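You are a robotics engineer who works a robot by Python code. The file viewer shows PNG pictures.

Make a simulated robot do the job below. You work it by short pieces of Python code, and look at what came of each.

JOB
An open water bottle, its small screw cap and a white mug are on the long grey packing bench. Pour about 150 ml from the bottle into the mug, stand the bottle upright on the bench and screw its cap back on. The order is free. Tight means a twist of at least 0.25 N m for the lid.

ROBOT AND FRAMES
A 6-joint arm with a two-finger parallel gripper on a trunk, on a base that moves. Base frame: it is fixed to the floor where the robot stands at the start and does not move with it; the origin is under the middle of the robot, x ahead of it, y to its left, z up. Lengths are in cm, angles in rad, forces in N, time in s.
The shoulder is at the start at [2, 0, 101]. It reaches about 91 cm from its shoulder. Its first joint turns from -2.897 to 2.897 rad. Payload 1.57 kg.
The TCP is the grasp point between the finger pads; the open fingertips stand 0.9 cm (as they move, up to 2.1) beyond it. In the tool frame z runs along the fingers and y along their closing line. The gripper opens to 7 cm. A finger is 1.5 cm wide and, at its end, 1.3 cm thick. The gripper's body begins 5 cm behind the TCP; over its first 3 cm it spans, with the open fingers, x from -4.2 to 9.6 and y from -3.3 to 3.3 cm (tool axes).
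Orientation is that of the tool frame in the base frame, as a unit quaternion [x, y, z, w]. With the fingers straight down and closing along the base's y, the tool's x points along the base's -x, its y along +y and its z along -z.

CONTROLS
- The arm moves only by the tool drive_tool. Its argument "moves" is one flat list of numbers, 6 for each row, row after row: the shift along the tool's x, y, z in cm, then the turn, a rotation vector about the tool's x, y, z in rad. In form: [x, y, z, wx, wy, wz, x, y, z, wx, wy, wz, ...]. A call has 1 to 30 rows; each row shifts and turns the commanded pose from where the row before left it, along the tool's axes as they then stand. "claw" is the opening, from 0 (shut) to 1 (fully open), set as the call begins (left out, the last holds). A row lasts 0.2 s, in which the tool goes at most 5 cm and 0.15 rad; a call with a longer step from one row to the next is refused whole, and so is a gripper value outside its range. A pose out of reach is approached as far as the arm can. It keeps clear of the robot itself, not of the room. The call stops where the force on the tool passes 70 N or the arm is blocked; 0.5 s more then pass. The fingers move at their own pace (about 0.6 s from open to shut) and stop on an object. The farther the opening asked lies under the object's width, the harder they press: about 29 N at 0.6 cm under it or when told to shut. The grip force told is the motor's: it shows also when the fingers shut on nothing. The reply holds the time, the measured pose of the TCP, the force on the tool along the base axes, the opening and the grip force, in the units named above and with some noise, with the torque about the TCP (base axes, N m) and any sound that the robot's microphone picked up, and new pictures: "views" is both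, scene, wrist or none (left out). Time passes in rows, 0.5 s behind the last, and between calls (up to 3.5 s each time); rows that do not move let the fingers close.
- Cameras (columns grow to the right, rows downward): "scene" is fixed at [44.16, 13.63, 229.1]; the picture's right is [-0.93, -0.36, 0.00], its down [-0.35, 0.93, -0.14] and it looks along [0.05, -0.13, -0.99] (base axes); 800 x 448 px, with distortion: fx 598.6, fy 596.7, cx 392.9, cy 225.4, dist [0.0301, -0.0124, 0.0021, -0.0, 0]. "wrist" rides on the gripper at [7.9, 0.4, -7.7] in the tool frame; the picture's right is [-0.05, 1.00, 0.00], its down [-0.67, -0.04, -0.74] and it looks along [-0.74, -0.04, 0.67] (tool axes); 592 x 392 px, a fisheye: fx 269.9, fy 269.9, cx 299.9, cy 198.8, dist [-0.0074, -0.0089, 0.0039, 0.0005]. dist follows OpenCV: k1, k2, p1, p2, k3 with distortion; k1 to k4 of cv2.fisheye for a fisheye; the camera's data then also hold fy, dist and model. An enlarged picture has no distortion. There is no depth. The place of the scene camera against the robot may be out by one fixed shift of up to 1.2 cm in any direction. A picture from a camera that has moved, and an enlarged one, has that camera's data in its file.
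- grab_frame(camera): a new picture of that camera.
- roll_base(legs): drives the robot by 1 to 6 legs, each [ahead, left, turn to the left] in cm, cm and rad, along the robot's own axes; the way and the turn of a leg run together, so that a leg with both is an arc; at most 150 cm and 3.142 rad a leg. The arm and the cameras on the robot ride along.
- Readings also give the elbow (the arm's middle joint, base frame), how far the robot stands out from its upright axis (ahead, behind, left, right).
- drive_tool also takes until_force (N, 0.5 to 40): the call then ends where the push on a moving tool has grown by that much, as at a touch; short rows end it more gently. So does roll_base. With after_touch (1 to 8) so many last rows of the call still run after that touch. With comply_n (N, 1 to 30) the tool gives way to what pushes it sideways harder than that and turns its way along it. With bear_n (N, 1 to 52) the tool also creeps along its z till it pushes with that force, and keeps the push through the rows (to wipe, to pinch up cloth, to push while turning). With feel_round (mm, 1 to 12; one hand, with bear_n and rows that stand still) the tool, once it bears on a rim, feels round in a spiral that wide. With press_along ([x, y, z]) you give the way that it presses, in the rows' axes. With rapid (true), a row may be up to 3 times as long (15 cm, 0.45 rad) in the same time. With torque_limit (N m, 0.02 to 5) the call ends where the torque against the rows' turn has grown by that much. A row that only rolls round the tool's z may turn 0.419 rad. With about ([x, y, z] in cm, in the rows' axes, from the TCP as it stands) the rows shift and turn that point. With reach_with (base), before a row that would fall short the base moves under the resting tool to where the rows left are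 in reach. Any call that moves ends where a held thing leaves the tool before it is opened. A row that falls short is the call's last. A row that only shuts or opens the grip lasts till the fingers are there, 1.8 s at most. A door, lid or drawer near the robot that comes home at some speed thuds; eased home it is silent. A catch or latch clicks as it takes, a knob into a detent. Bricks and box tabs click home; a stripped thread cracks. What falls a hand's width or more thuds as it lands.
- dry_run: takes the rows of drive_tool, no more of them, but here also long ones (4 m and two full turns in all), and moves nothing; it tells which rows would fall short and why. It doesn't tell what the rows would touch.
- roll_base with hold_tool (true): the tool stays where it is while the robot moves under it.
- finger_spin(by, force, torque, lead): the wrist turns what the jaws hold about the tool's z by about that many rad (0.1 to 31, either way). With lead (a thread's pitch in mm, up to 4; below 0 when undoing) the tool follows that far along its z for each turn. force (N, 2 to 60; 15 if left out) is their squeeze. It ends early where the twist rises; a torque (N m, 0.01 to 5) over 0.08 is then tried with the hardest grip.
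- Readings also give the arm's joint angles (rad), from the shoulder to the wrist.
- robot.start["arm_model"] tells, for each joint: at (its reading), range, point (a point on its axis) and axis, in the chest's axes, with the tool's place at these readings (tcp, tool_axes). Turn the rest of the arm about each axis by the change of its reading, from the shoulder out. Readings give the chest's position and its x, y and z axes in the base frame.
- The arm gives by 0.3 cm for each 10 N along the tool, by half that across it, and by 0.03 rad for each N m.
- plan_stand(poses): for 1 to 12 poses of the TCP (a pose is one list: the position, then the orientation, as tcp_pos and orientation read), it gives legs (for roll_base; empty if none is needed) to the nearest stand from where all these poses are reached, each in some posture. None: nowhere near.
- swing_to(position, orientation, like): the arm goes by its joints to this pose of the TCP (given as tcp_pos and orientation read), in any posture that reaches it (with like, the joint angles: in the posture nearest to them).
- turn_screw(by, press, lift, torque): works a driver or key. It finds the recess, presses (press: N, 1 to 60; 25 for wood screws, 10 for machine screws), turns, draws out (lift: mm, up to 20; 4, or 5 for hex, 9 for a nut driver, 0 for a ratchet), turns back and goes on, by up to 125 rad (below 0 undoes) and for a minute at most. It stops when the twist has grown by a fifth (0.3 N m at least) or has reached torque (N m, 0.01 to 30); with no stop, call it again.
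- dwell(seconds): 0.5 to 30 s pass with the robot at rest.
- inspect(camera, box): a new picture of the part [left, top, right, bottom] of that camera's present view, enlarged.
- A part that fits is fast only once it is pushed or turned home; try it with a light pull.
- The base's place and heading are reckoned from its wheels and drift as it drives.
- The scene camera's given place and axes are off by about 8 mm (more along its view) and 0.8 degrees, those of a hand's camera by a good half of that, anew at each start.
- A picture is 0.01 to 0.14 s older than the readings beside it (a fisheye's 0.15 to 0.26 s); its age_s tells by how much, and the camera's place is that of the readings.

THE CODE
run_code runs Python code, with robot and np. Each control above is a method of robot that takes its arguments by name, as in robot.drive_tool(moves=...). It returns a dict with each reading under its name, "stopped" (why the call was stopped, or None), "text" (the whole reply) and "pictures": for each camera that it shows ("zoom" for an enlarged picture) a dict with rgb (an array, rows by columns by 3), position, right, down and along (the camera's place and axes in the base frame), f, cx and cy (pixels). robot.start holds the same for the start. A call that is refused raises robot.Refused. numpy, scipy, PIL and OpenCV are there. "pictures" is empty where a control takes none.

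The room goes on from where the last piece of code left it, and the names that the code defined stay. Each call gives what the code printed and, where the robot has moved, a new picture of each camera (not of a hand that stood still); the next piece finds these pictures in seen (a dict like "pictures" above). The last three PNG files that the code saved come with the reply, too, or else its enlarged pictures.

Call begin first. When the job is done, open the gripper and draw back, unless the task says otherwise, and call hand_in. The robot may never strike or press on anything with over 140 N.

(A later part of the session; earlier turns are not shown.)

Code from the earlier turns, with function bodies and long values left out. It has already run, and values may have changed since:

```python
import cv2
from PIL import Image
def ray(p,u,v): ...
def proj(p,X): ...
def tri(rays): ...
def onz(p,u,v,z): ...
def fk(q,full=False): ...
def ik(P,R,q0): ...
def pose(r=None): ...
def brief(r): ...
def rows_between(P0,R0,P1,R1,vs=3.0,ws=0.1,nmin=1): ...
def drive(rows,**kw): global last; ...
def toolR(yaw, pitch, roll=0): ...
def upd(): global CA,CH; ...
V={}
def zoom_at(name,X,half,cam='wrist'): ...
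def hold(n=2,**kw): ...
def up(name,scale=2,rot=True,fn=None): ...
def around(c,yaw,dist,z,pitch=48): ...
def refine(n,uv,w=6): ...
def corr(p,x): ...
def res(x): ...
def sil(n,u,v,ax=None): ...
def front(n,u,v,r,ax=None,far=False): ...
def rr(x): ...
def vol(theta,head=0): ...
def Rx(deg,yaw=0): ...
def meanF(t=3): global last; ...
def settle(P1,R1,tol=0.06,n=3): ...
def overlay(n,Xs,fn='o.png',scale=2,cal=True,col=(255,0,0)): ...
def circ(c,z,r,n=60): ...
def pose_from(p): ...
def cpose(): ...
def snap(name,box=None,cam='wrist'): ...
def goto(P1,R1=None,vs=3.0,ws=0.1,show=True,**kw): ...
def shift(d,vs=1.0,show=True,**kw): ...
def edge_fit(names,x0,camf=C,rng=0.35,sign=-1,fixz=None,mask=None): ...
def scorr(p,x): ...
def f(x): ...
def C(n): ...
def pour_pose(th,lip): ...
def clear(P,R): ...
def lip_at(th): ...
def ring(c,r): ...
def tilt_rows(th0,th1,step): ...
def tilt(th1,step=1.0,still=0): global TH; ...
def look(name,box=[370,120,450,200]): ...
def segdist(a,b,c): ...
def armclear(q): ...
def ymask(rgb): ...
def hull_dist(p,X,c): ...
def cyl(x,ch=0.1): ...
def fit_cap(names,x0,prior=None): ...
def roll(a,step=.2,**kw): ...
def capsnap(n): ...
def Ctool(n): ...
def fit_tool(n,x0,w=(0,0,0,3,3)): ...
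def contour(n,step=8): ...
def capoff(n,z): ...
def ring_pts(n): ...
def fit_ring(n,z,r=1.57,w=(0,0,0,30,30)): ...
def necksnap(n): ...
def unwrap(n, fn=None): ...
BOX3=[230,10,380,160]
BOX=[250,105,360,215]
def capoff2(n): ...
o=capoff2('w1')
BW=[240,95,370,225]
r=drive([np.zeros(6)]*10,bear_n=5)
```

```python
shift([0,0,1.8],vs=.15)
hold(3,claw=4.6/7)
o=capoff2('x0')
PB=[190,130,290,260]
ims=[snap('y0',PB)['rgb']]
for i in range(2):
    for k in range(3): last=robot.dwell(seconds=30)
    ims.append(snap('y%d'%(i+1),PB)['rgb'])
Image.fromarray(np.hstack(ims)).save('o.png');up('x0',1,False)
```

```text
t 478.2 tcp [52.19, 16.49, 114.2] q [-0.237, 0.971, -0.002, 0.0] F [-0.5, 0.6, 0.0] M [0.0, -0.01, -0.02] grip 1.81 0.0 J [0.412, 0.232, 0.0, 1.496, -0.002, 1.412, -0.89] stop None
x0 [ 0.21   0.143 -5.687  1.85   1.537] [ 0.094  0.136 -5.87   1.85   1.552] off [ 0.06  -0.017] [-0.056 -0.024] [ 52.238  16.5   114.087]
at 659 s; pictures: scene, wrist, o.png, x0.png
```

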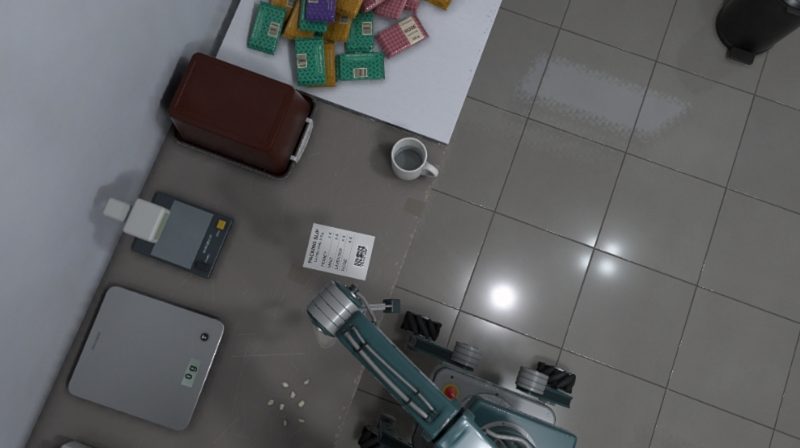

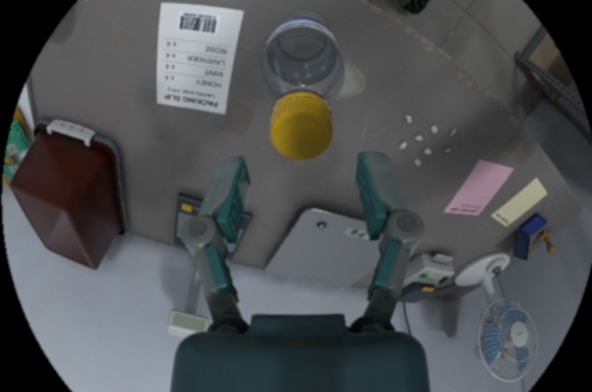

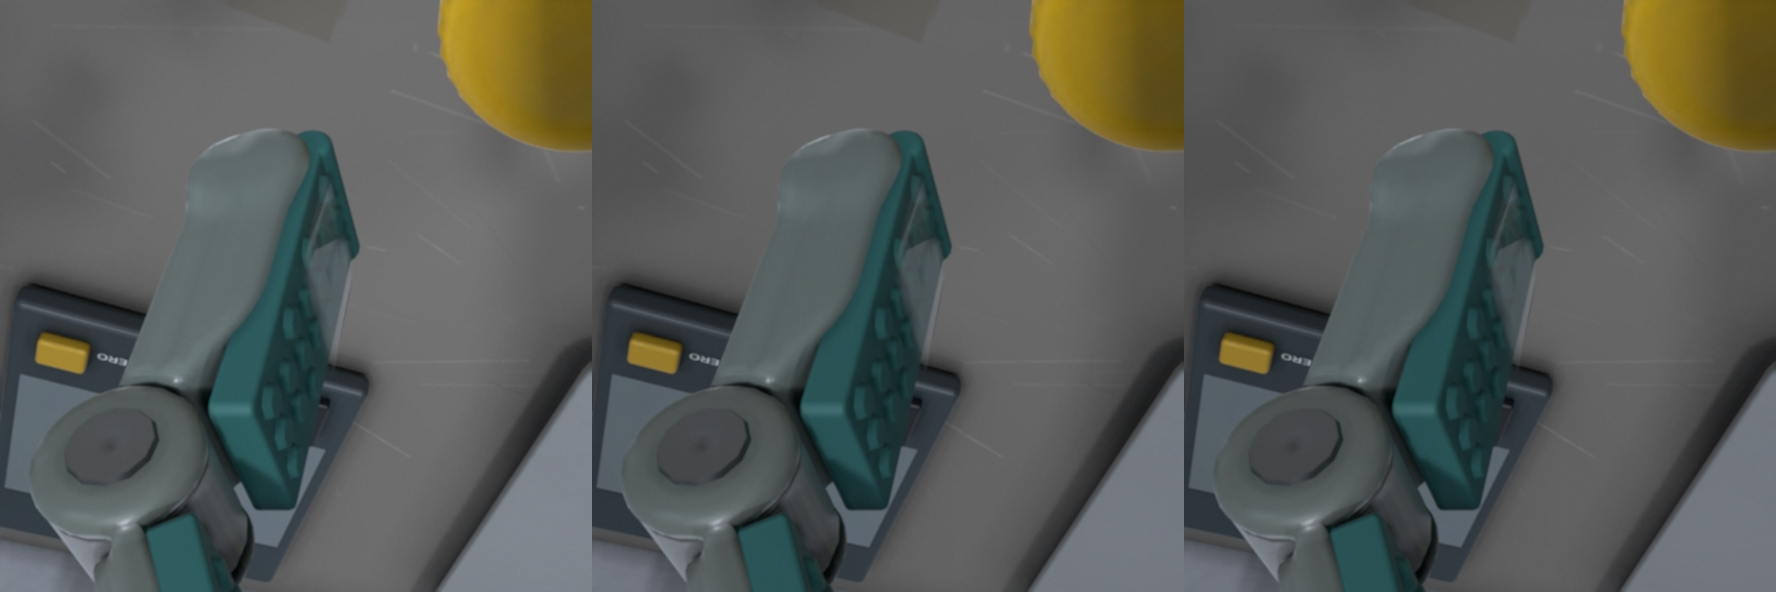

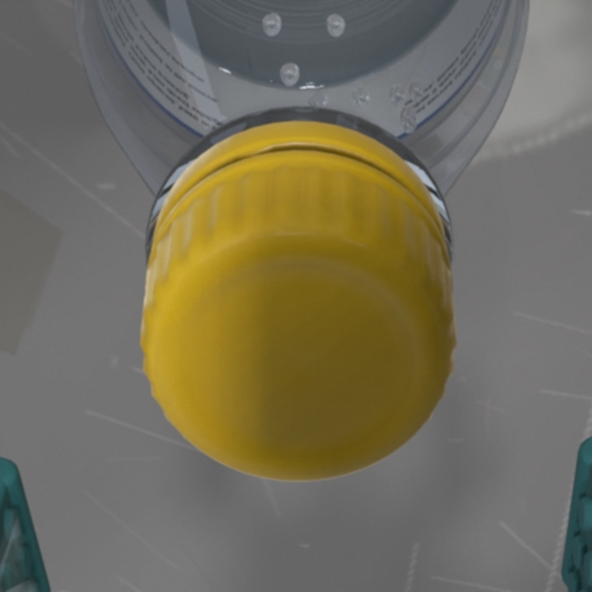

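```python
roll(-0.6)
P,R=cpose();drive([[0,0,(P[2]-111.3)/8,0,0,0]]*8);hold(1)
o=capoff2('x1')
if np.abs(o).max()>0.08: drive([[o[0],o[1],0,0,0,0]])
hold(3,claw=3.5/7);r=hold(4,claw=0);brief(r)
z0=r['tcp_pos'][2];snap('x2',BOX);snap('t8',BOX3)
r=drive([np.zeros(6)]*5,bear_n=18,views='none');brief(r)
r=drive([np.zeros(6)]*5,bear_n=30,views='none');brief(r)
tl=[]
for i in range(9):
    r=drive([[0,0,0,0,0,0.07]]*2,bear_n=31,views='none');tl.append((r['moment'][2],r['wrist_force'][2],r['tcp_pos'][2],r['grip_width']));print(tl[-1],r['stopped'])
    if r['stopped'] or r['tcp_pos'][2]<z0-0.3 or r['moment'][2]>0.55:break
r=drive([np.zeros(6)]*14,bear_n=2);brief(r)
snap('x3',BOX);snap('t9',BOX3)
print(np.mean(tl,0))
Image.fromarray(np.hstack([V[n]['rgb'] for n in('x2','x3')])).save('o.png')
Image.fromarray(np.vstack([unwrap(n) for n in('t0','t8','t9')])).save('o2.png')
```

```text
x1 [ 0.14   0.176 -2.93   1.85   1.551] [ 0.114  0.174 -2.964  1.85   1.552] off [-0.01   0.016] [-0.036  0.014] [ 52.124  16.35  111.33 ]
t 664.9 tcp [52.25, 16.31, 111.37] q [-0.512, 0.859, -0.001, 0.003] F [-0.7, -0.2, -0.4] M [-0.01, 0.0, 0.01] grip 3.14 29.0 J [0.415, 0.239, 0.0, 1.566, 0.002, 1.333, -1.491] stop None
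t 666.1 tcp [52.22, 16.32, 111.36] q [-0.512, 0.859, -0.002, 0.003] F [0.1, -0.1, 18.8] M [0.09, 0.14, 0.02] grip 3.14 28.9 J [0.415, 0.239, 0.0, 1.567, 0.002, 1.33, -1.491] stop None
t 667.3 tcp [52.19, 16.33, 111.35] q [-0.513, 0.858, -0.004, 0.004] F [0.6, -0.2, 29.8] M [0.1, 0.14, 0.0] grip 3.14 29.1 J [0.415, 0.237, 0.0, 1.571, 0.002, 1.321, -1.491] stop None
(0.34, 32.6, 111.45, 3.14) None
(0.32, 31.6, 111.45, 3.14) None
(0.31, 31.8, 111.44, 3.14) None
(0.3, 31.6, 111.44, 3.14) None
(0.29, 29.3, 111.45, 3.14) None
(0.32, 30.7, 111.44, 3.14) None
(0.28, 29.4, 111.44, 3.14) None
(0.3, 29.3, 111.35, 3.14) None
(0.33, 31.6, 111.34, 3.14) None
t 677.4 tcp [52.22, 16.42, 111.38] q [0.091, 0.996, -0.003, 0.005] F [-0.2, -0.8, 4.0] M [-0.15, -0.16, -0.01] grip 3.14 29.1 J [0.415, 0.234, 0.0, 1.573, 0.0, 1.323, -0.232] stop None
[  0.31   30.878 111.422   3.14 ]
at 677 s; pictures: scene, wrist, o.png, o2.png
```

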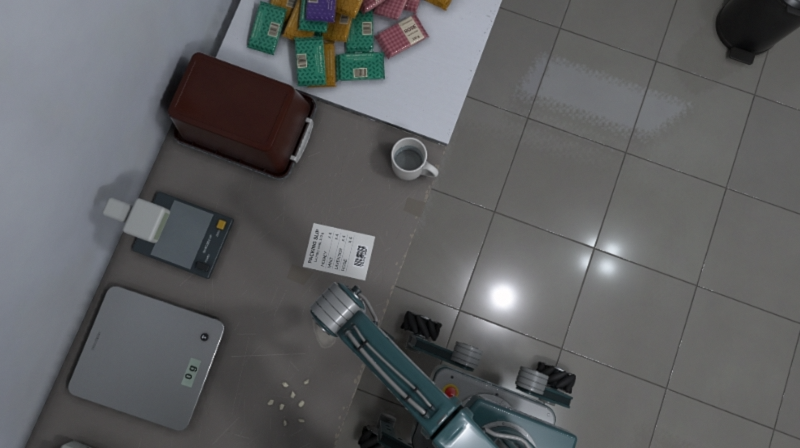

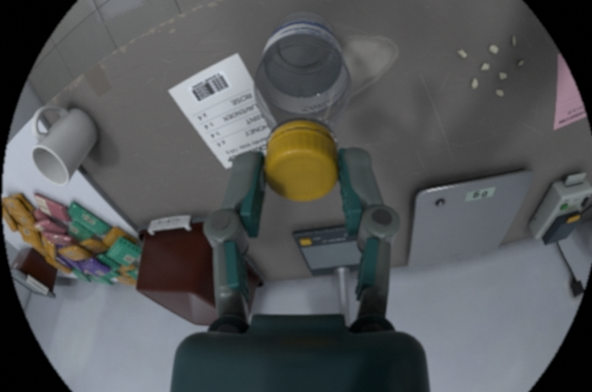

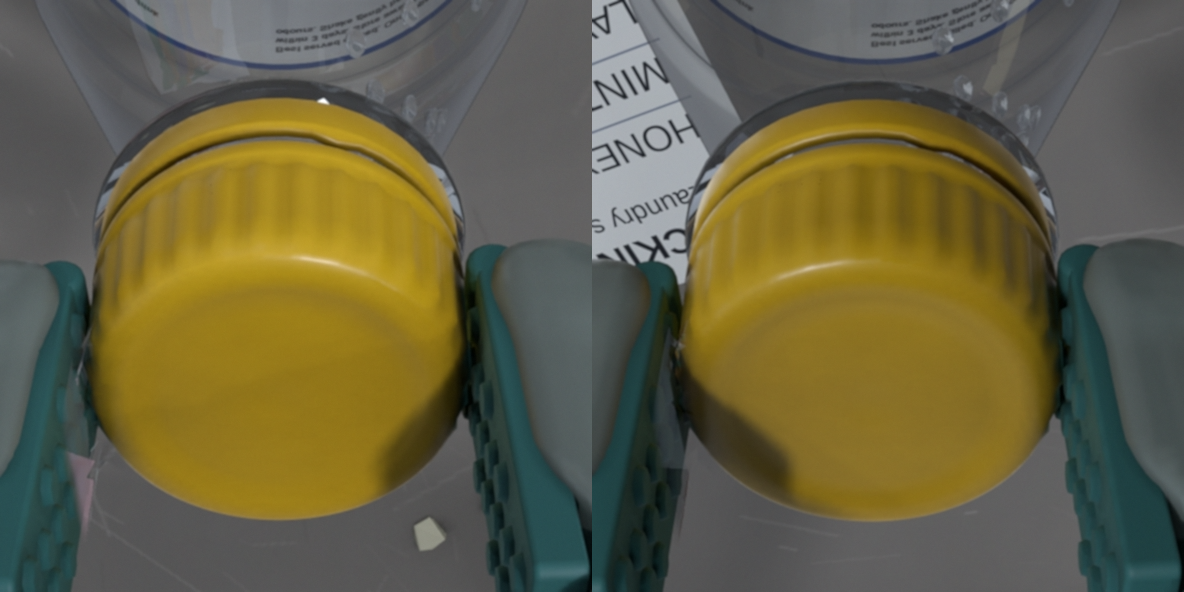

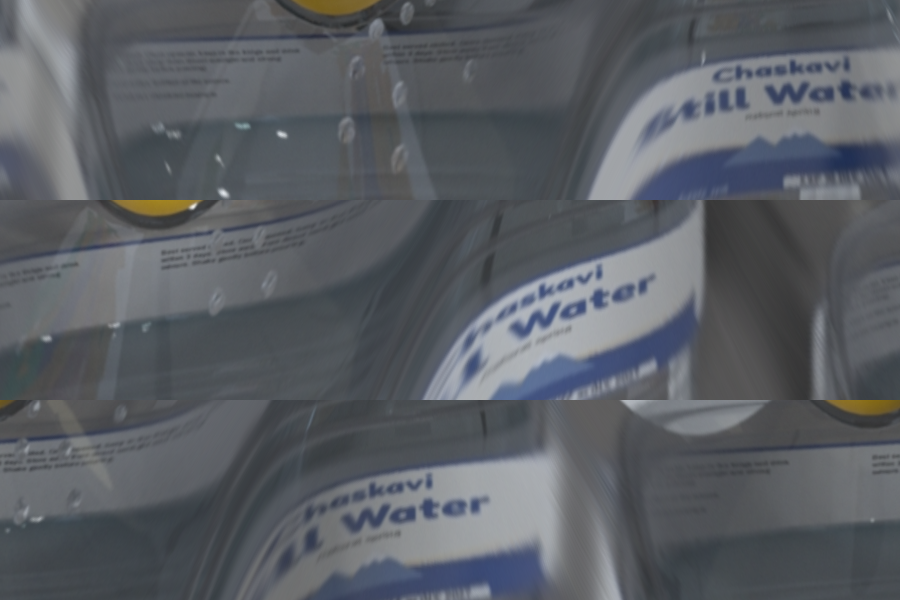

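```python
z0=111.38
r=drive([np.zeros(6)]*5,bear_n=18,views='none')
r=drive([np.zeros(6)]*5,bear_n=30,views='none');brief(r)
tl=[]
for F in(32,33,34,34,35,35):
    r=drive([[0,0,0,0,0,0.05]]*2,bear_n=F,views='none');tl.append((r['moment'][2],r['wrist_force'][2],r['tcp_pos'][2],r['grip_width']));print(tl[-1],r['stopped'])
    if r['stopped'] or r['tcp_pos'][2]<z0-0.2 or r['moment'][2]>0.55:break
r=drive([np.zeros(6)]*14,bear_n=2);brief(r)
snap('x4',BOX);snap('t10',BOX3)
Image.fromarray(np.hstack([V[n]['rgb'] for n in('x3','x4')])).save('o.png')
Image.fromarray(np.vstack([unwrap(n) for n in('t0','t9','t10')])).save('o2.png')
```

```text
t 679.8 tcp [52.07, 16.34, 111.42] q [0.09, 0.996, -0.003, 0.008] F [0.5, -0.2, 29.5] M [-0.03, 0.08, 0.01] grip 3.14 29.6 J [0.414, 0.236, 0.0, 1.574, -0.002, 1.316, -0.23] stop None
(0.31, 32.4, 111.42, 3.14) None
(0.29, 32.6, 111.34, 3.14) None
(0.35, 33.6, 111.33, 3.14) None
(0.36, 33.8, 111.32, 3.14) None
(0.33, 34.0, 111.31, 3.14) None
(0.31, 33.8, 111.3, 3.14) None
t 687.3 tcp [52.22, 16.35, 111.32] q [0.379, 0.925, 0.0, 0.002] F [0.0, -0.4, 1.8] M [0.03, -0.19, 0.04] grip 3.14 29.7 J [0.415, 0.237, 0.0, 1.569, 0.0, 1.326, 0.365] stop None
at 687 s; pictures: scene, wrist, o.png, o2.png
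```

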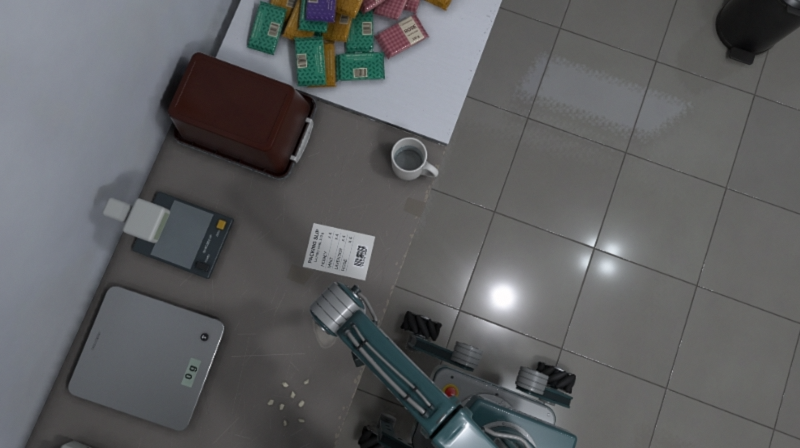

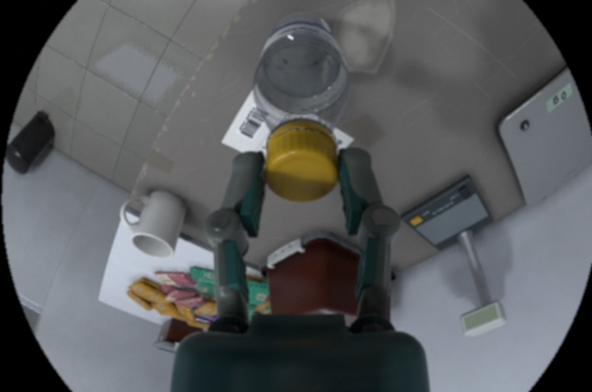

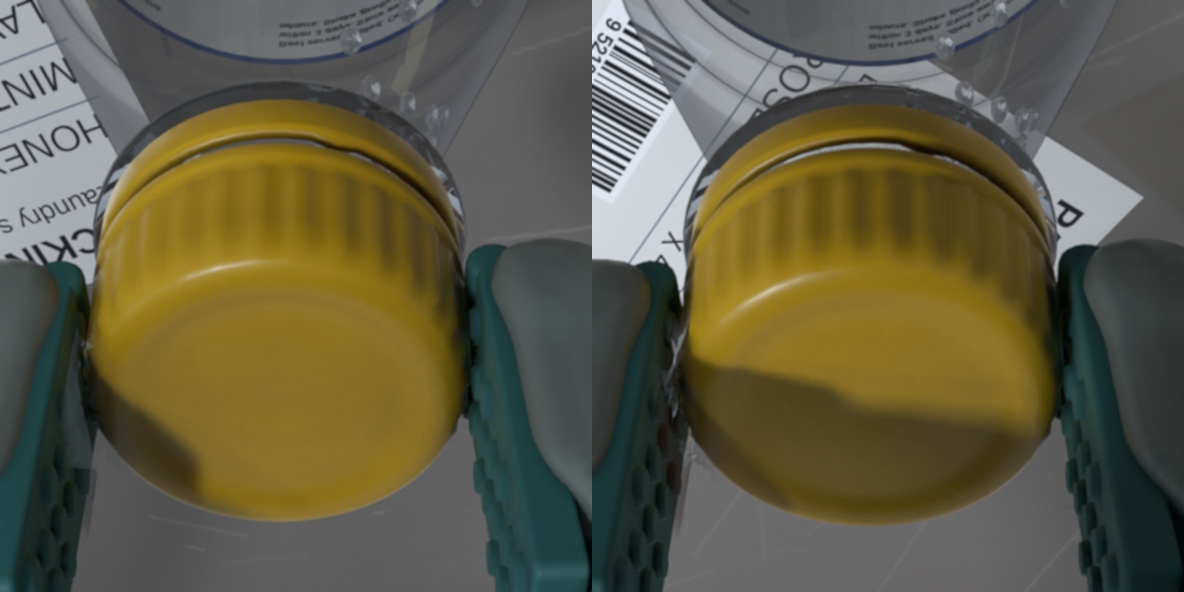

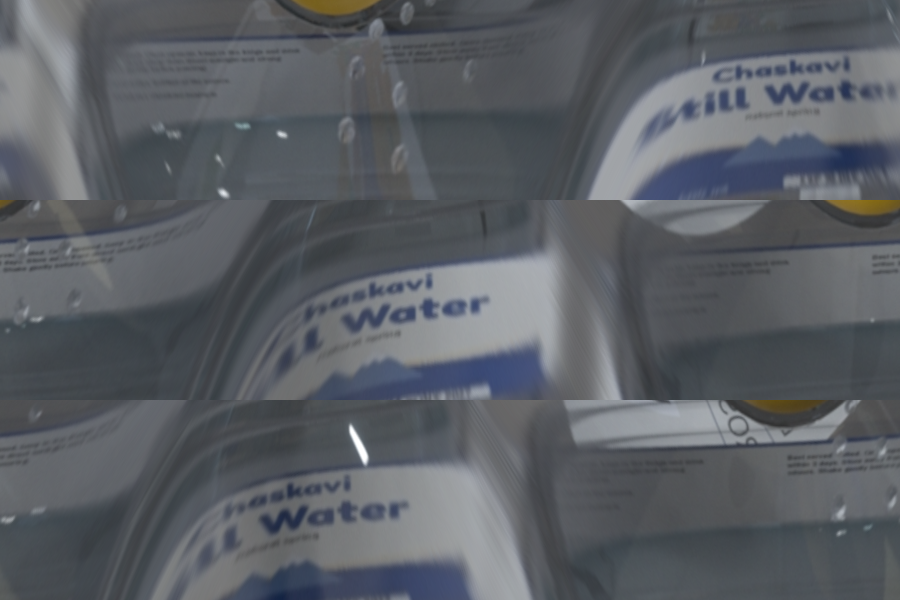

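```python
shift([0,0,0.8],vs=.1);print('hang',meanF(3))
roll(2.55,step=.12);brief(last)
P,R=cpose();print(P,R[:,2])
r=drive([[0,0,0.06,0,0,0]]*20,until_force=3);brief(r)
r=drive([np.zeros(6)]*6,bear_n=1.5);brief(r);print(r.get('mean force'))
snap('t11',BOX3)
r=hold(4,claw=5/7);brief(r);print(meanF(1))
shift([0,0,6],vs=.6,until_force=3)
Image.fromarray(np.vstack([unwrap(n) for n in('t0','t11')])).save('o2.png')
```

```text
t 689.4 tcp [52.3, 16.35, 112.14] q [0.379, 0.925, -0.001, 0.001] F [-0.6, 0.3, -2.6] M [0.01, -0.02, -0.03] grip 3.14 28.6 J [0.414, 0.237, 0.0, 1.55, 0.0, 1.351, 0.367] stop None
hang [-0.01  0.04 -2.6 ]
t 697.3 tcp [52.27, 16.35, 112.1] q [0.996, -0.093, -0.002, 0.001] F [-0.1, 0.4, -3.1] M [-0.05, 0.02, 0.01] grip 3.14 29.3 J [0.414, 0.239, 0.0, 1.546, -0.003, 1.356, 2.916] stop None
[ 52.281  16.363 112.007] [-0.004 -0.002 -1.   ]
t 700.8 tcp [52.24, 16.35, 111.38] q [0.996, -0.092, -0.002, 0.001] F [0.1, 0.0, -1.1] M [0.01, 0.01, 0.02] grip 3.14 28.8 J [0.414, 0.243, 0.0, 1.564, -0.003, 1.339, 2.915] stop stopped in row 15: the force on the tool changed by as much as was asked; the commanded pose now lies on the row's line, as far along as the tool got
t 702.1 tcp [52.24, 16.35, 111.38] q [0.996, -0.092, -0.002, 0.001] F [-0.1, 0.0, -1.1] M [0.0, 0.02, 0.01] grip 3.14 28.9 J [0.414, 0.243, 0.0, 1.564, -0.003, 1.339, 2.915] stop None
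[-0.09, 0.38, -1.28]
t 703.5 tcp [52.21, 16.33, 111.42] q [0.996, -0.091, 0.001, -0.001] F [0.3, 0.3, 0.1] M [0.0, 0.0, 0.0] grip 5.04 0.1 J [0.415, 0.239, 0.0, 1.567, 0.003, 1.333, 2.909] stop None
[-0.19  0.07 -0.06]
t 707.4 tcp [52.22, 16.37, 117.36] q [0.996, -0.091, 0.002, -0.001] F [0.2, -0.1, 0.1] M [0.01, 0.0, -0.01] grip 5.04 0.0 J [0.415, 0.23, 0.0, 1.41, 0.003, 1.497, 2.911] stop None
at 707 s; pictures: scene, wrist, o2.png
```

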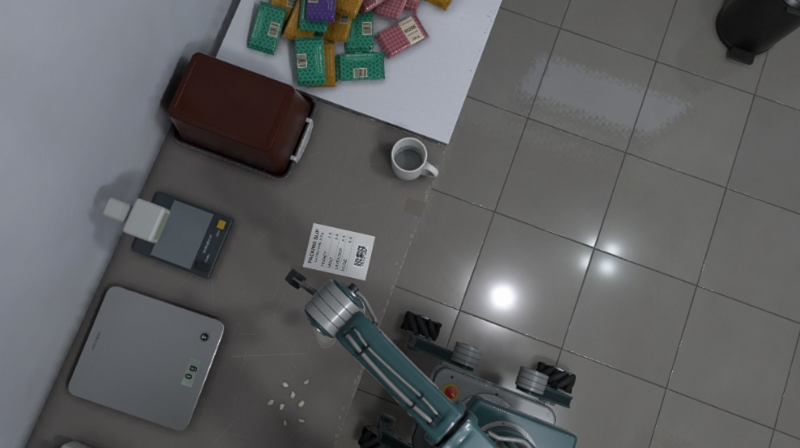

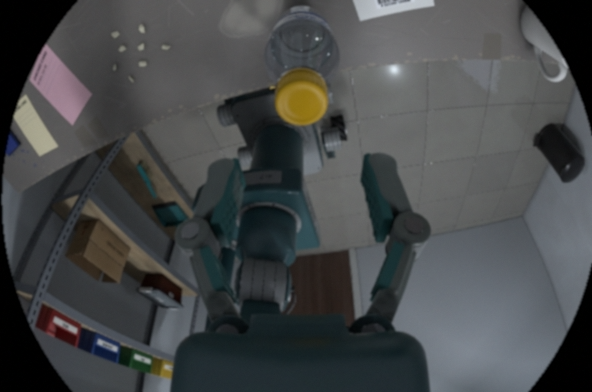

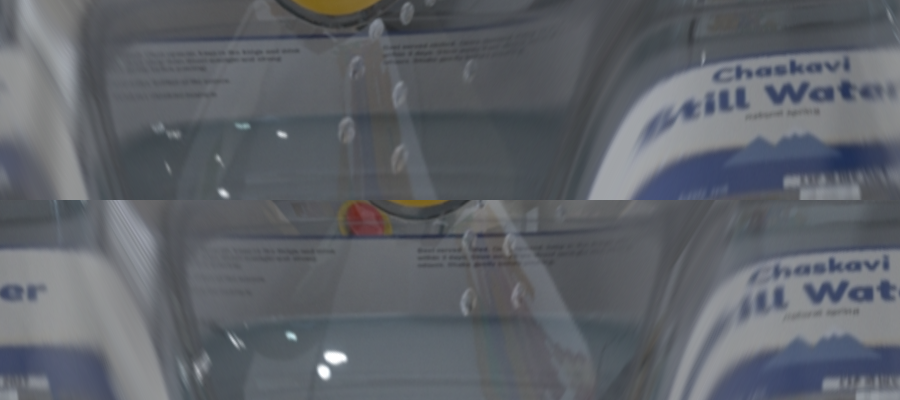

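```python
shift([0,0,5],vs=2)
hold(2,claw=1.0)
roll(-2.9,step=.25)
goto([44,32,122],toolR(-40,90),vs=2.5)
goto([41,32,114],toolR(-52,68),vs=2,ws=.06);hold(2)
zoom_at('z1',[52.2,16.4,109],28)
snap('z2',[300,110,480,350],'scene')
Image.fromarray(V['z1']['rgb']).rotate(180).save('o.png');up('z2',2,False)
snap('z3',[360,120,460,270],'scene');up('z3',2,False)
```

```text
t 708.4 tcp [52.11, 16.32, 122.48] q [0.996, -0.091, 0.001, -0.001] F [-0.3, 0.2, 0.0] M [0.01, 0.02, 0.03] grip 5.04 0.0 J [0.419, 0.244, 0.0, 1.25, 0.003, 1.644, 2.909] stop None
t 714.6 tcp [44.1, 32.02, 121.93] q [0.342, 0.94, -0.002, 0.001] F [0.1, -0.2, 0.6] M [0.0, -0.03, 0.0] grip 7.01 0.0 J [0.101, -0.098, 0.0, 1.669, -0.003, 1.569, 0.595] stop None
t 716.7 tcp [41.03, 31.95, 113.85] q [0.434, 0.881, -0.083, 0.172] F [-0.2, 0.1, -0.7] M [-0.03, 0.0, 0.0] grip 7.01 0.1 J [-0.065, -0.3, 0.0, 2.117, -0.349, 1.127, 1.101] stop None
at 717 s; pictures: scene, wrist, o.png, z2.png, z3.png
```

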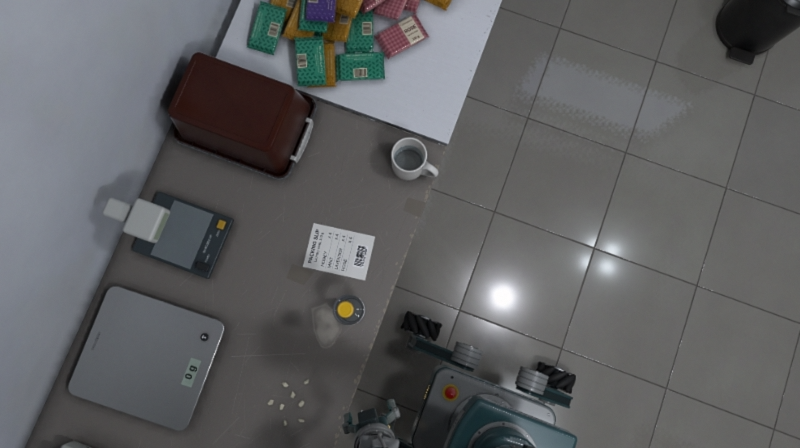

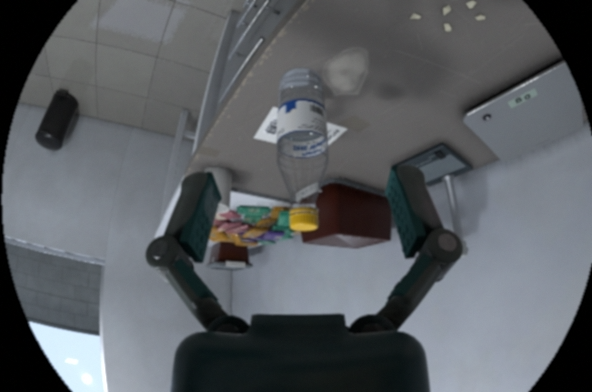

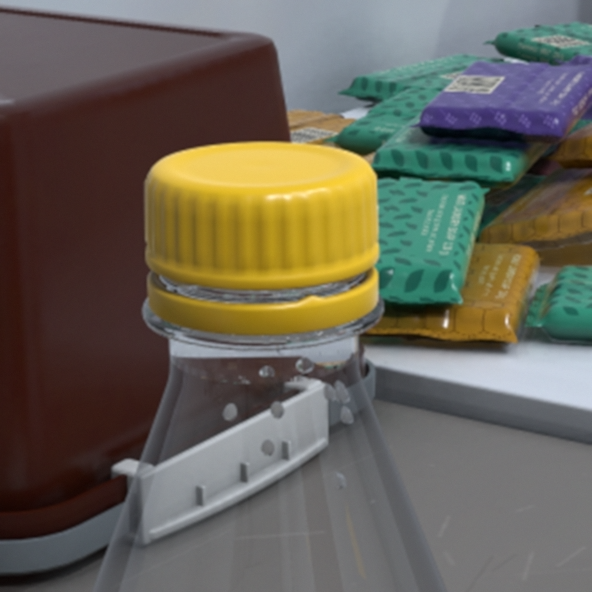

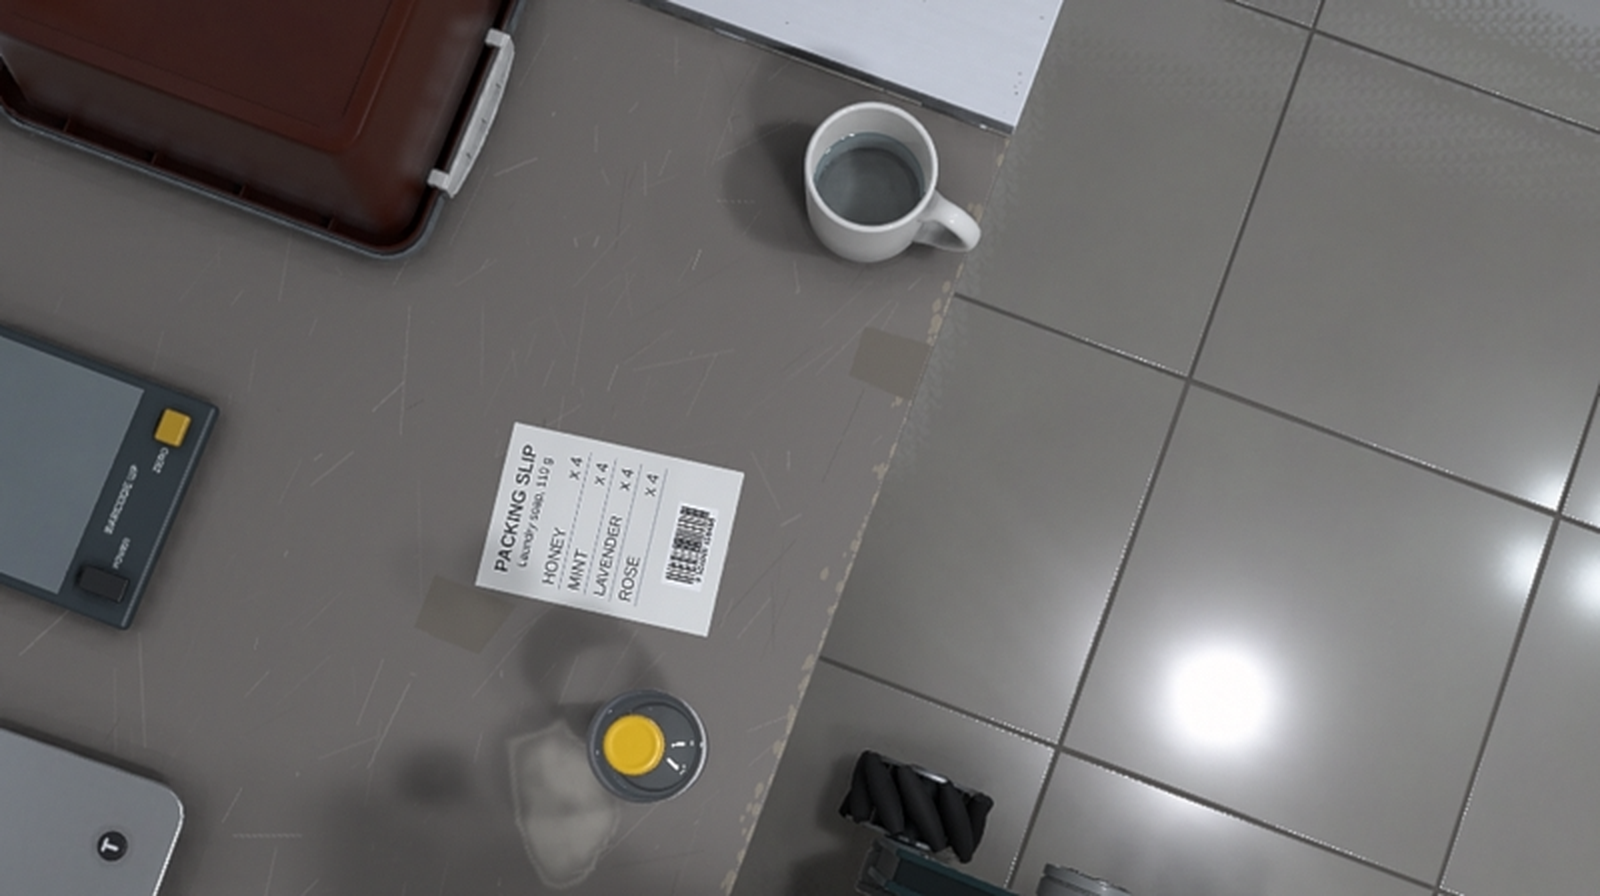

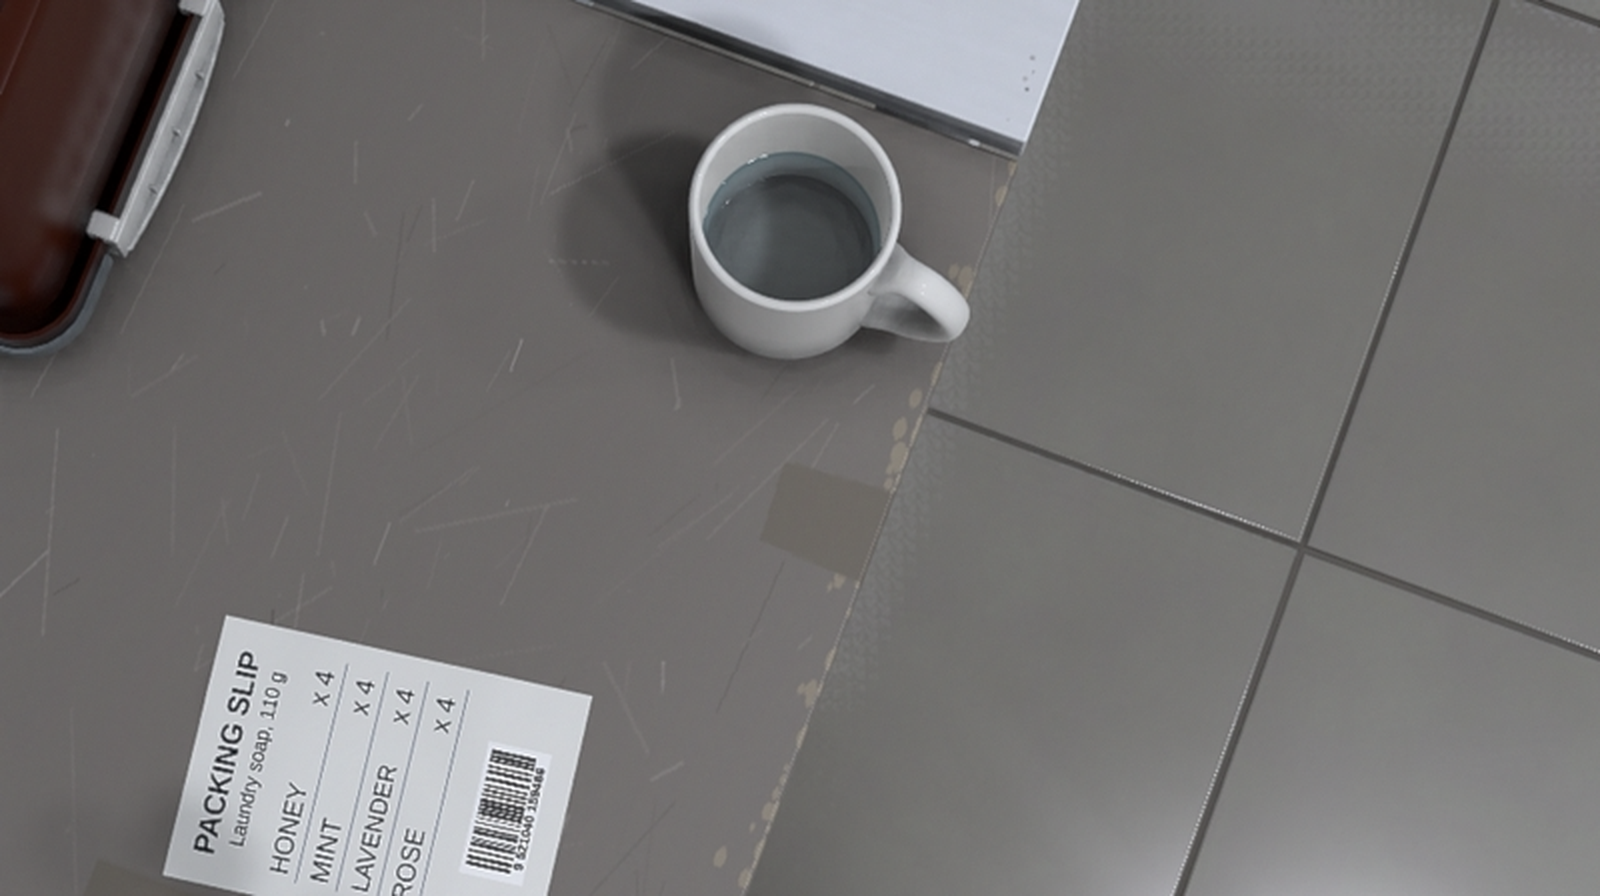

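Request:
hand_in()

```text
Handed in.
```

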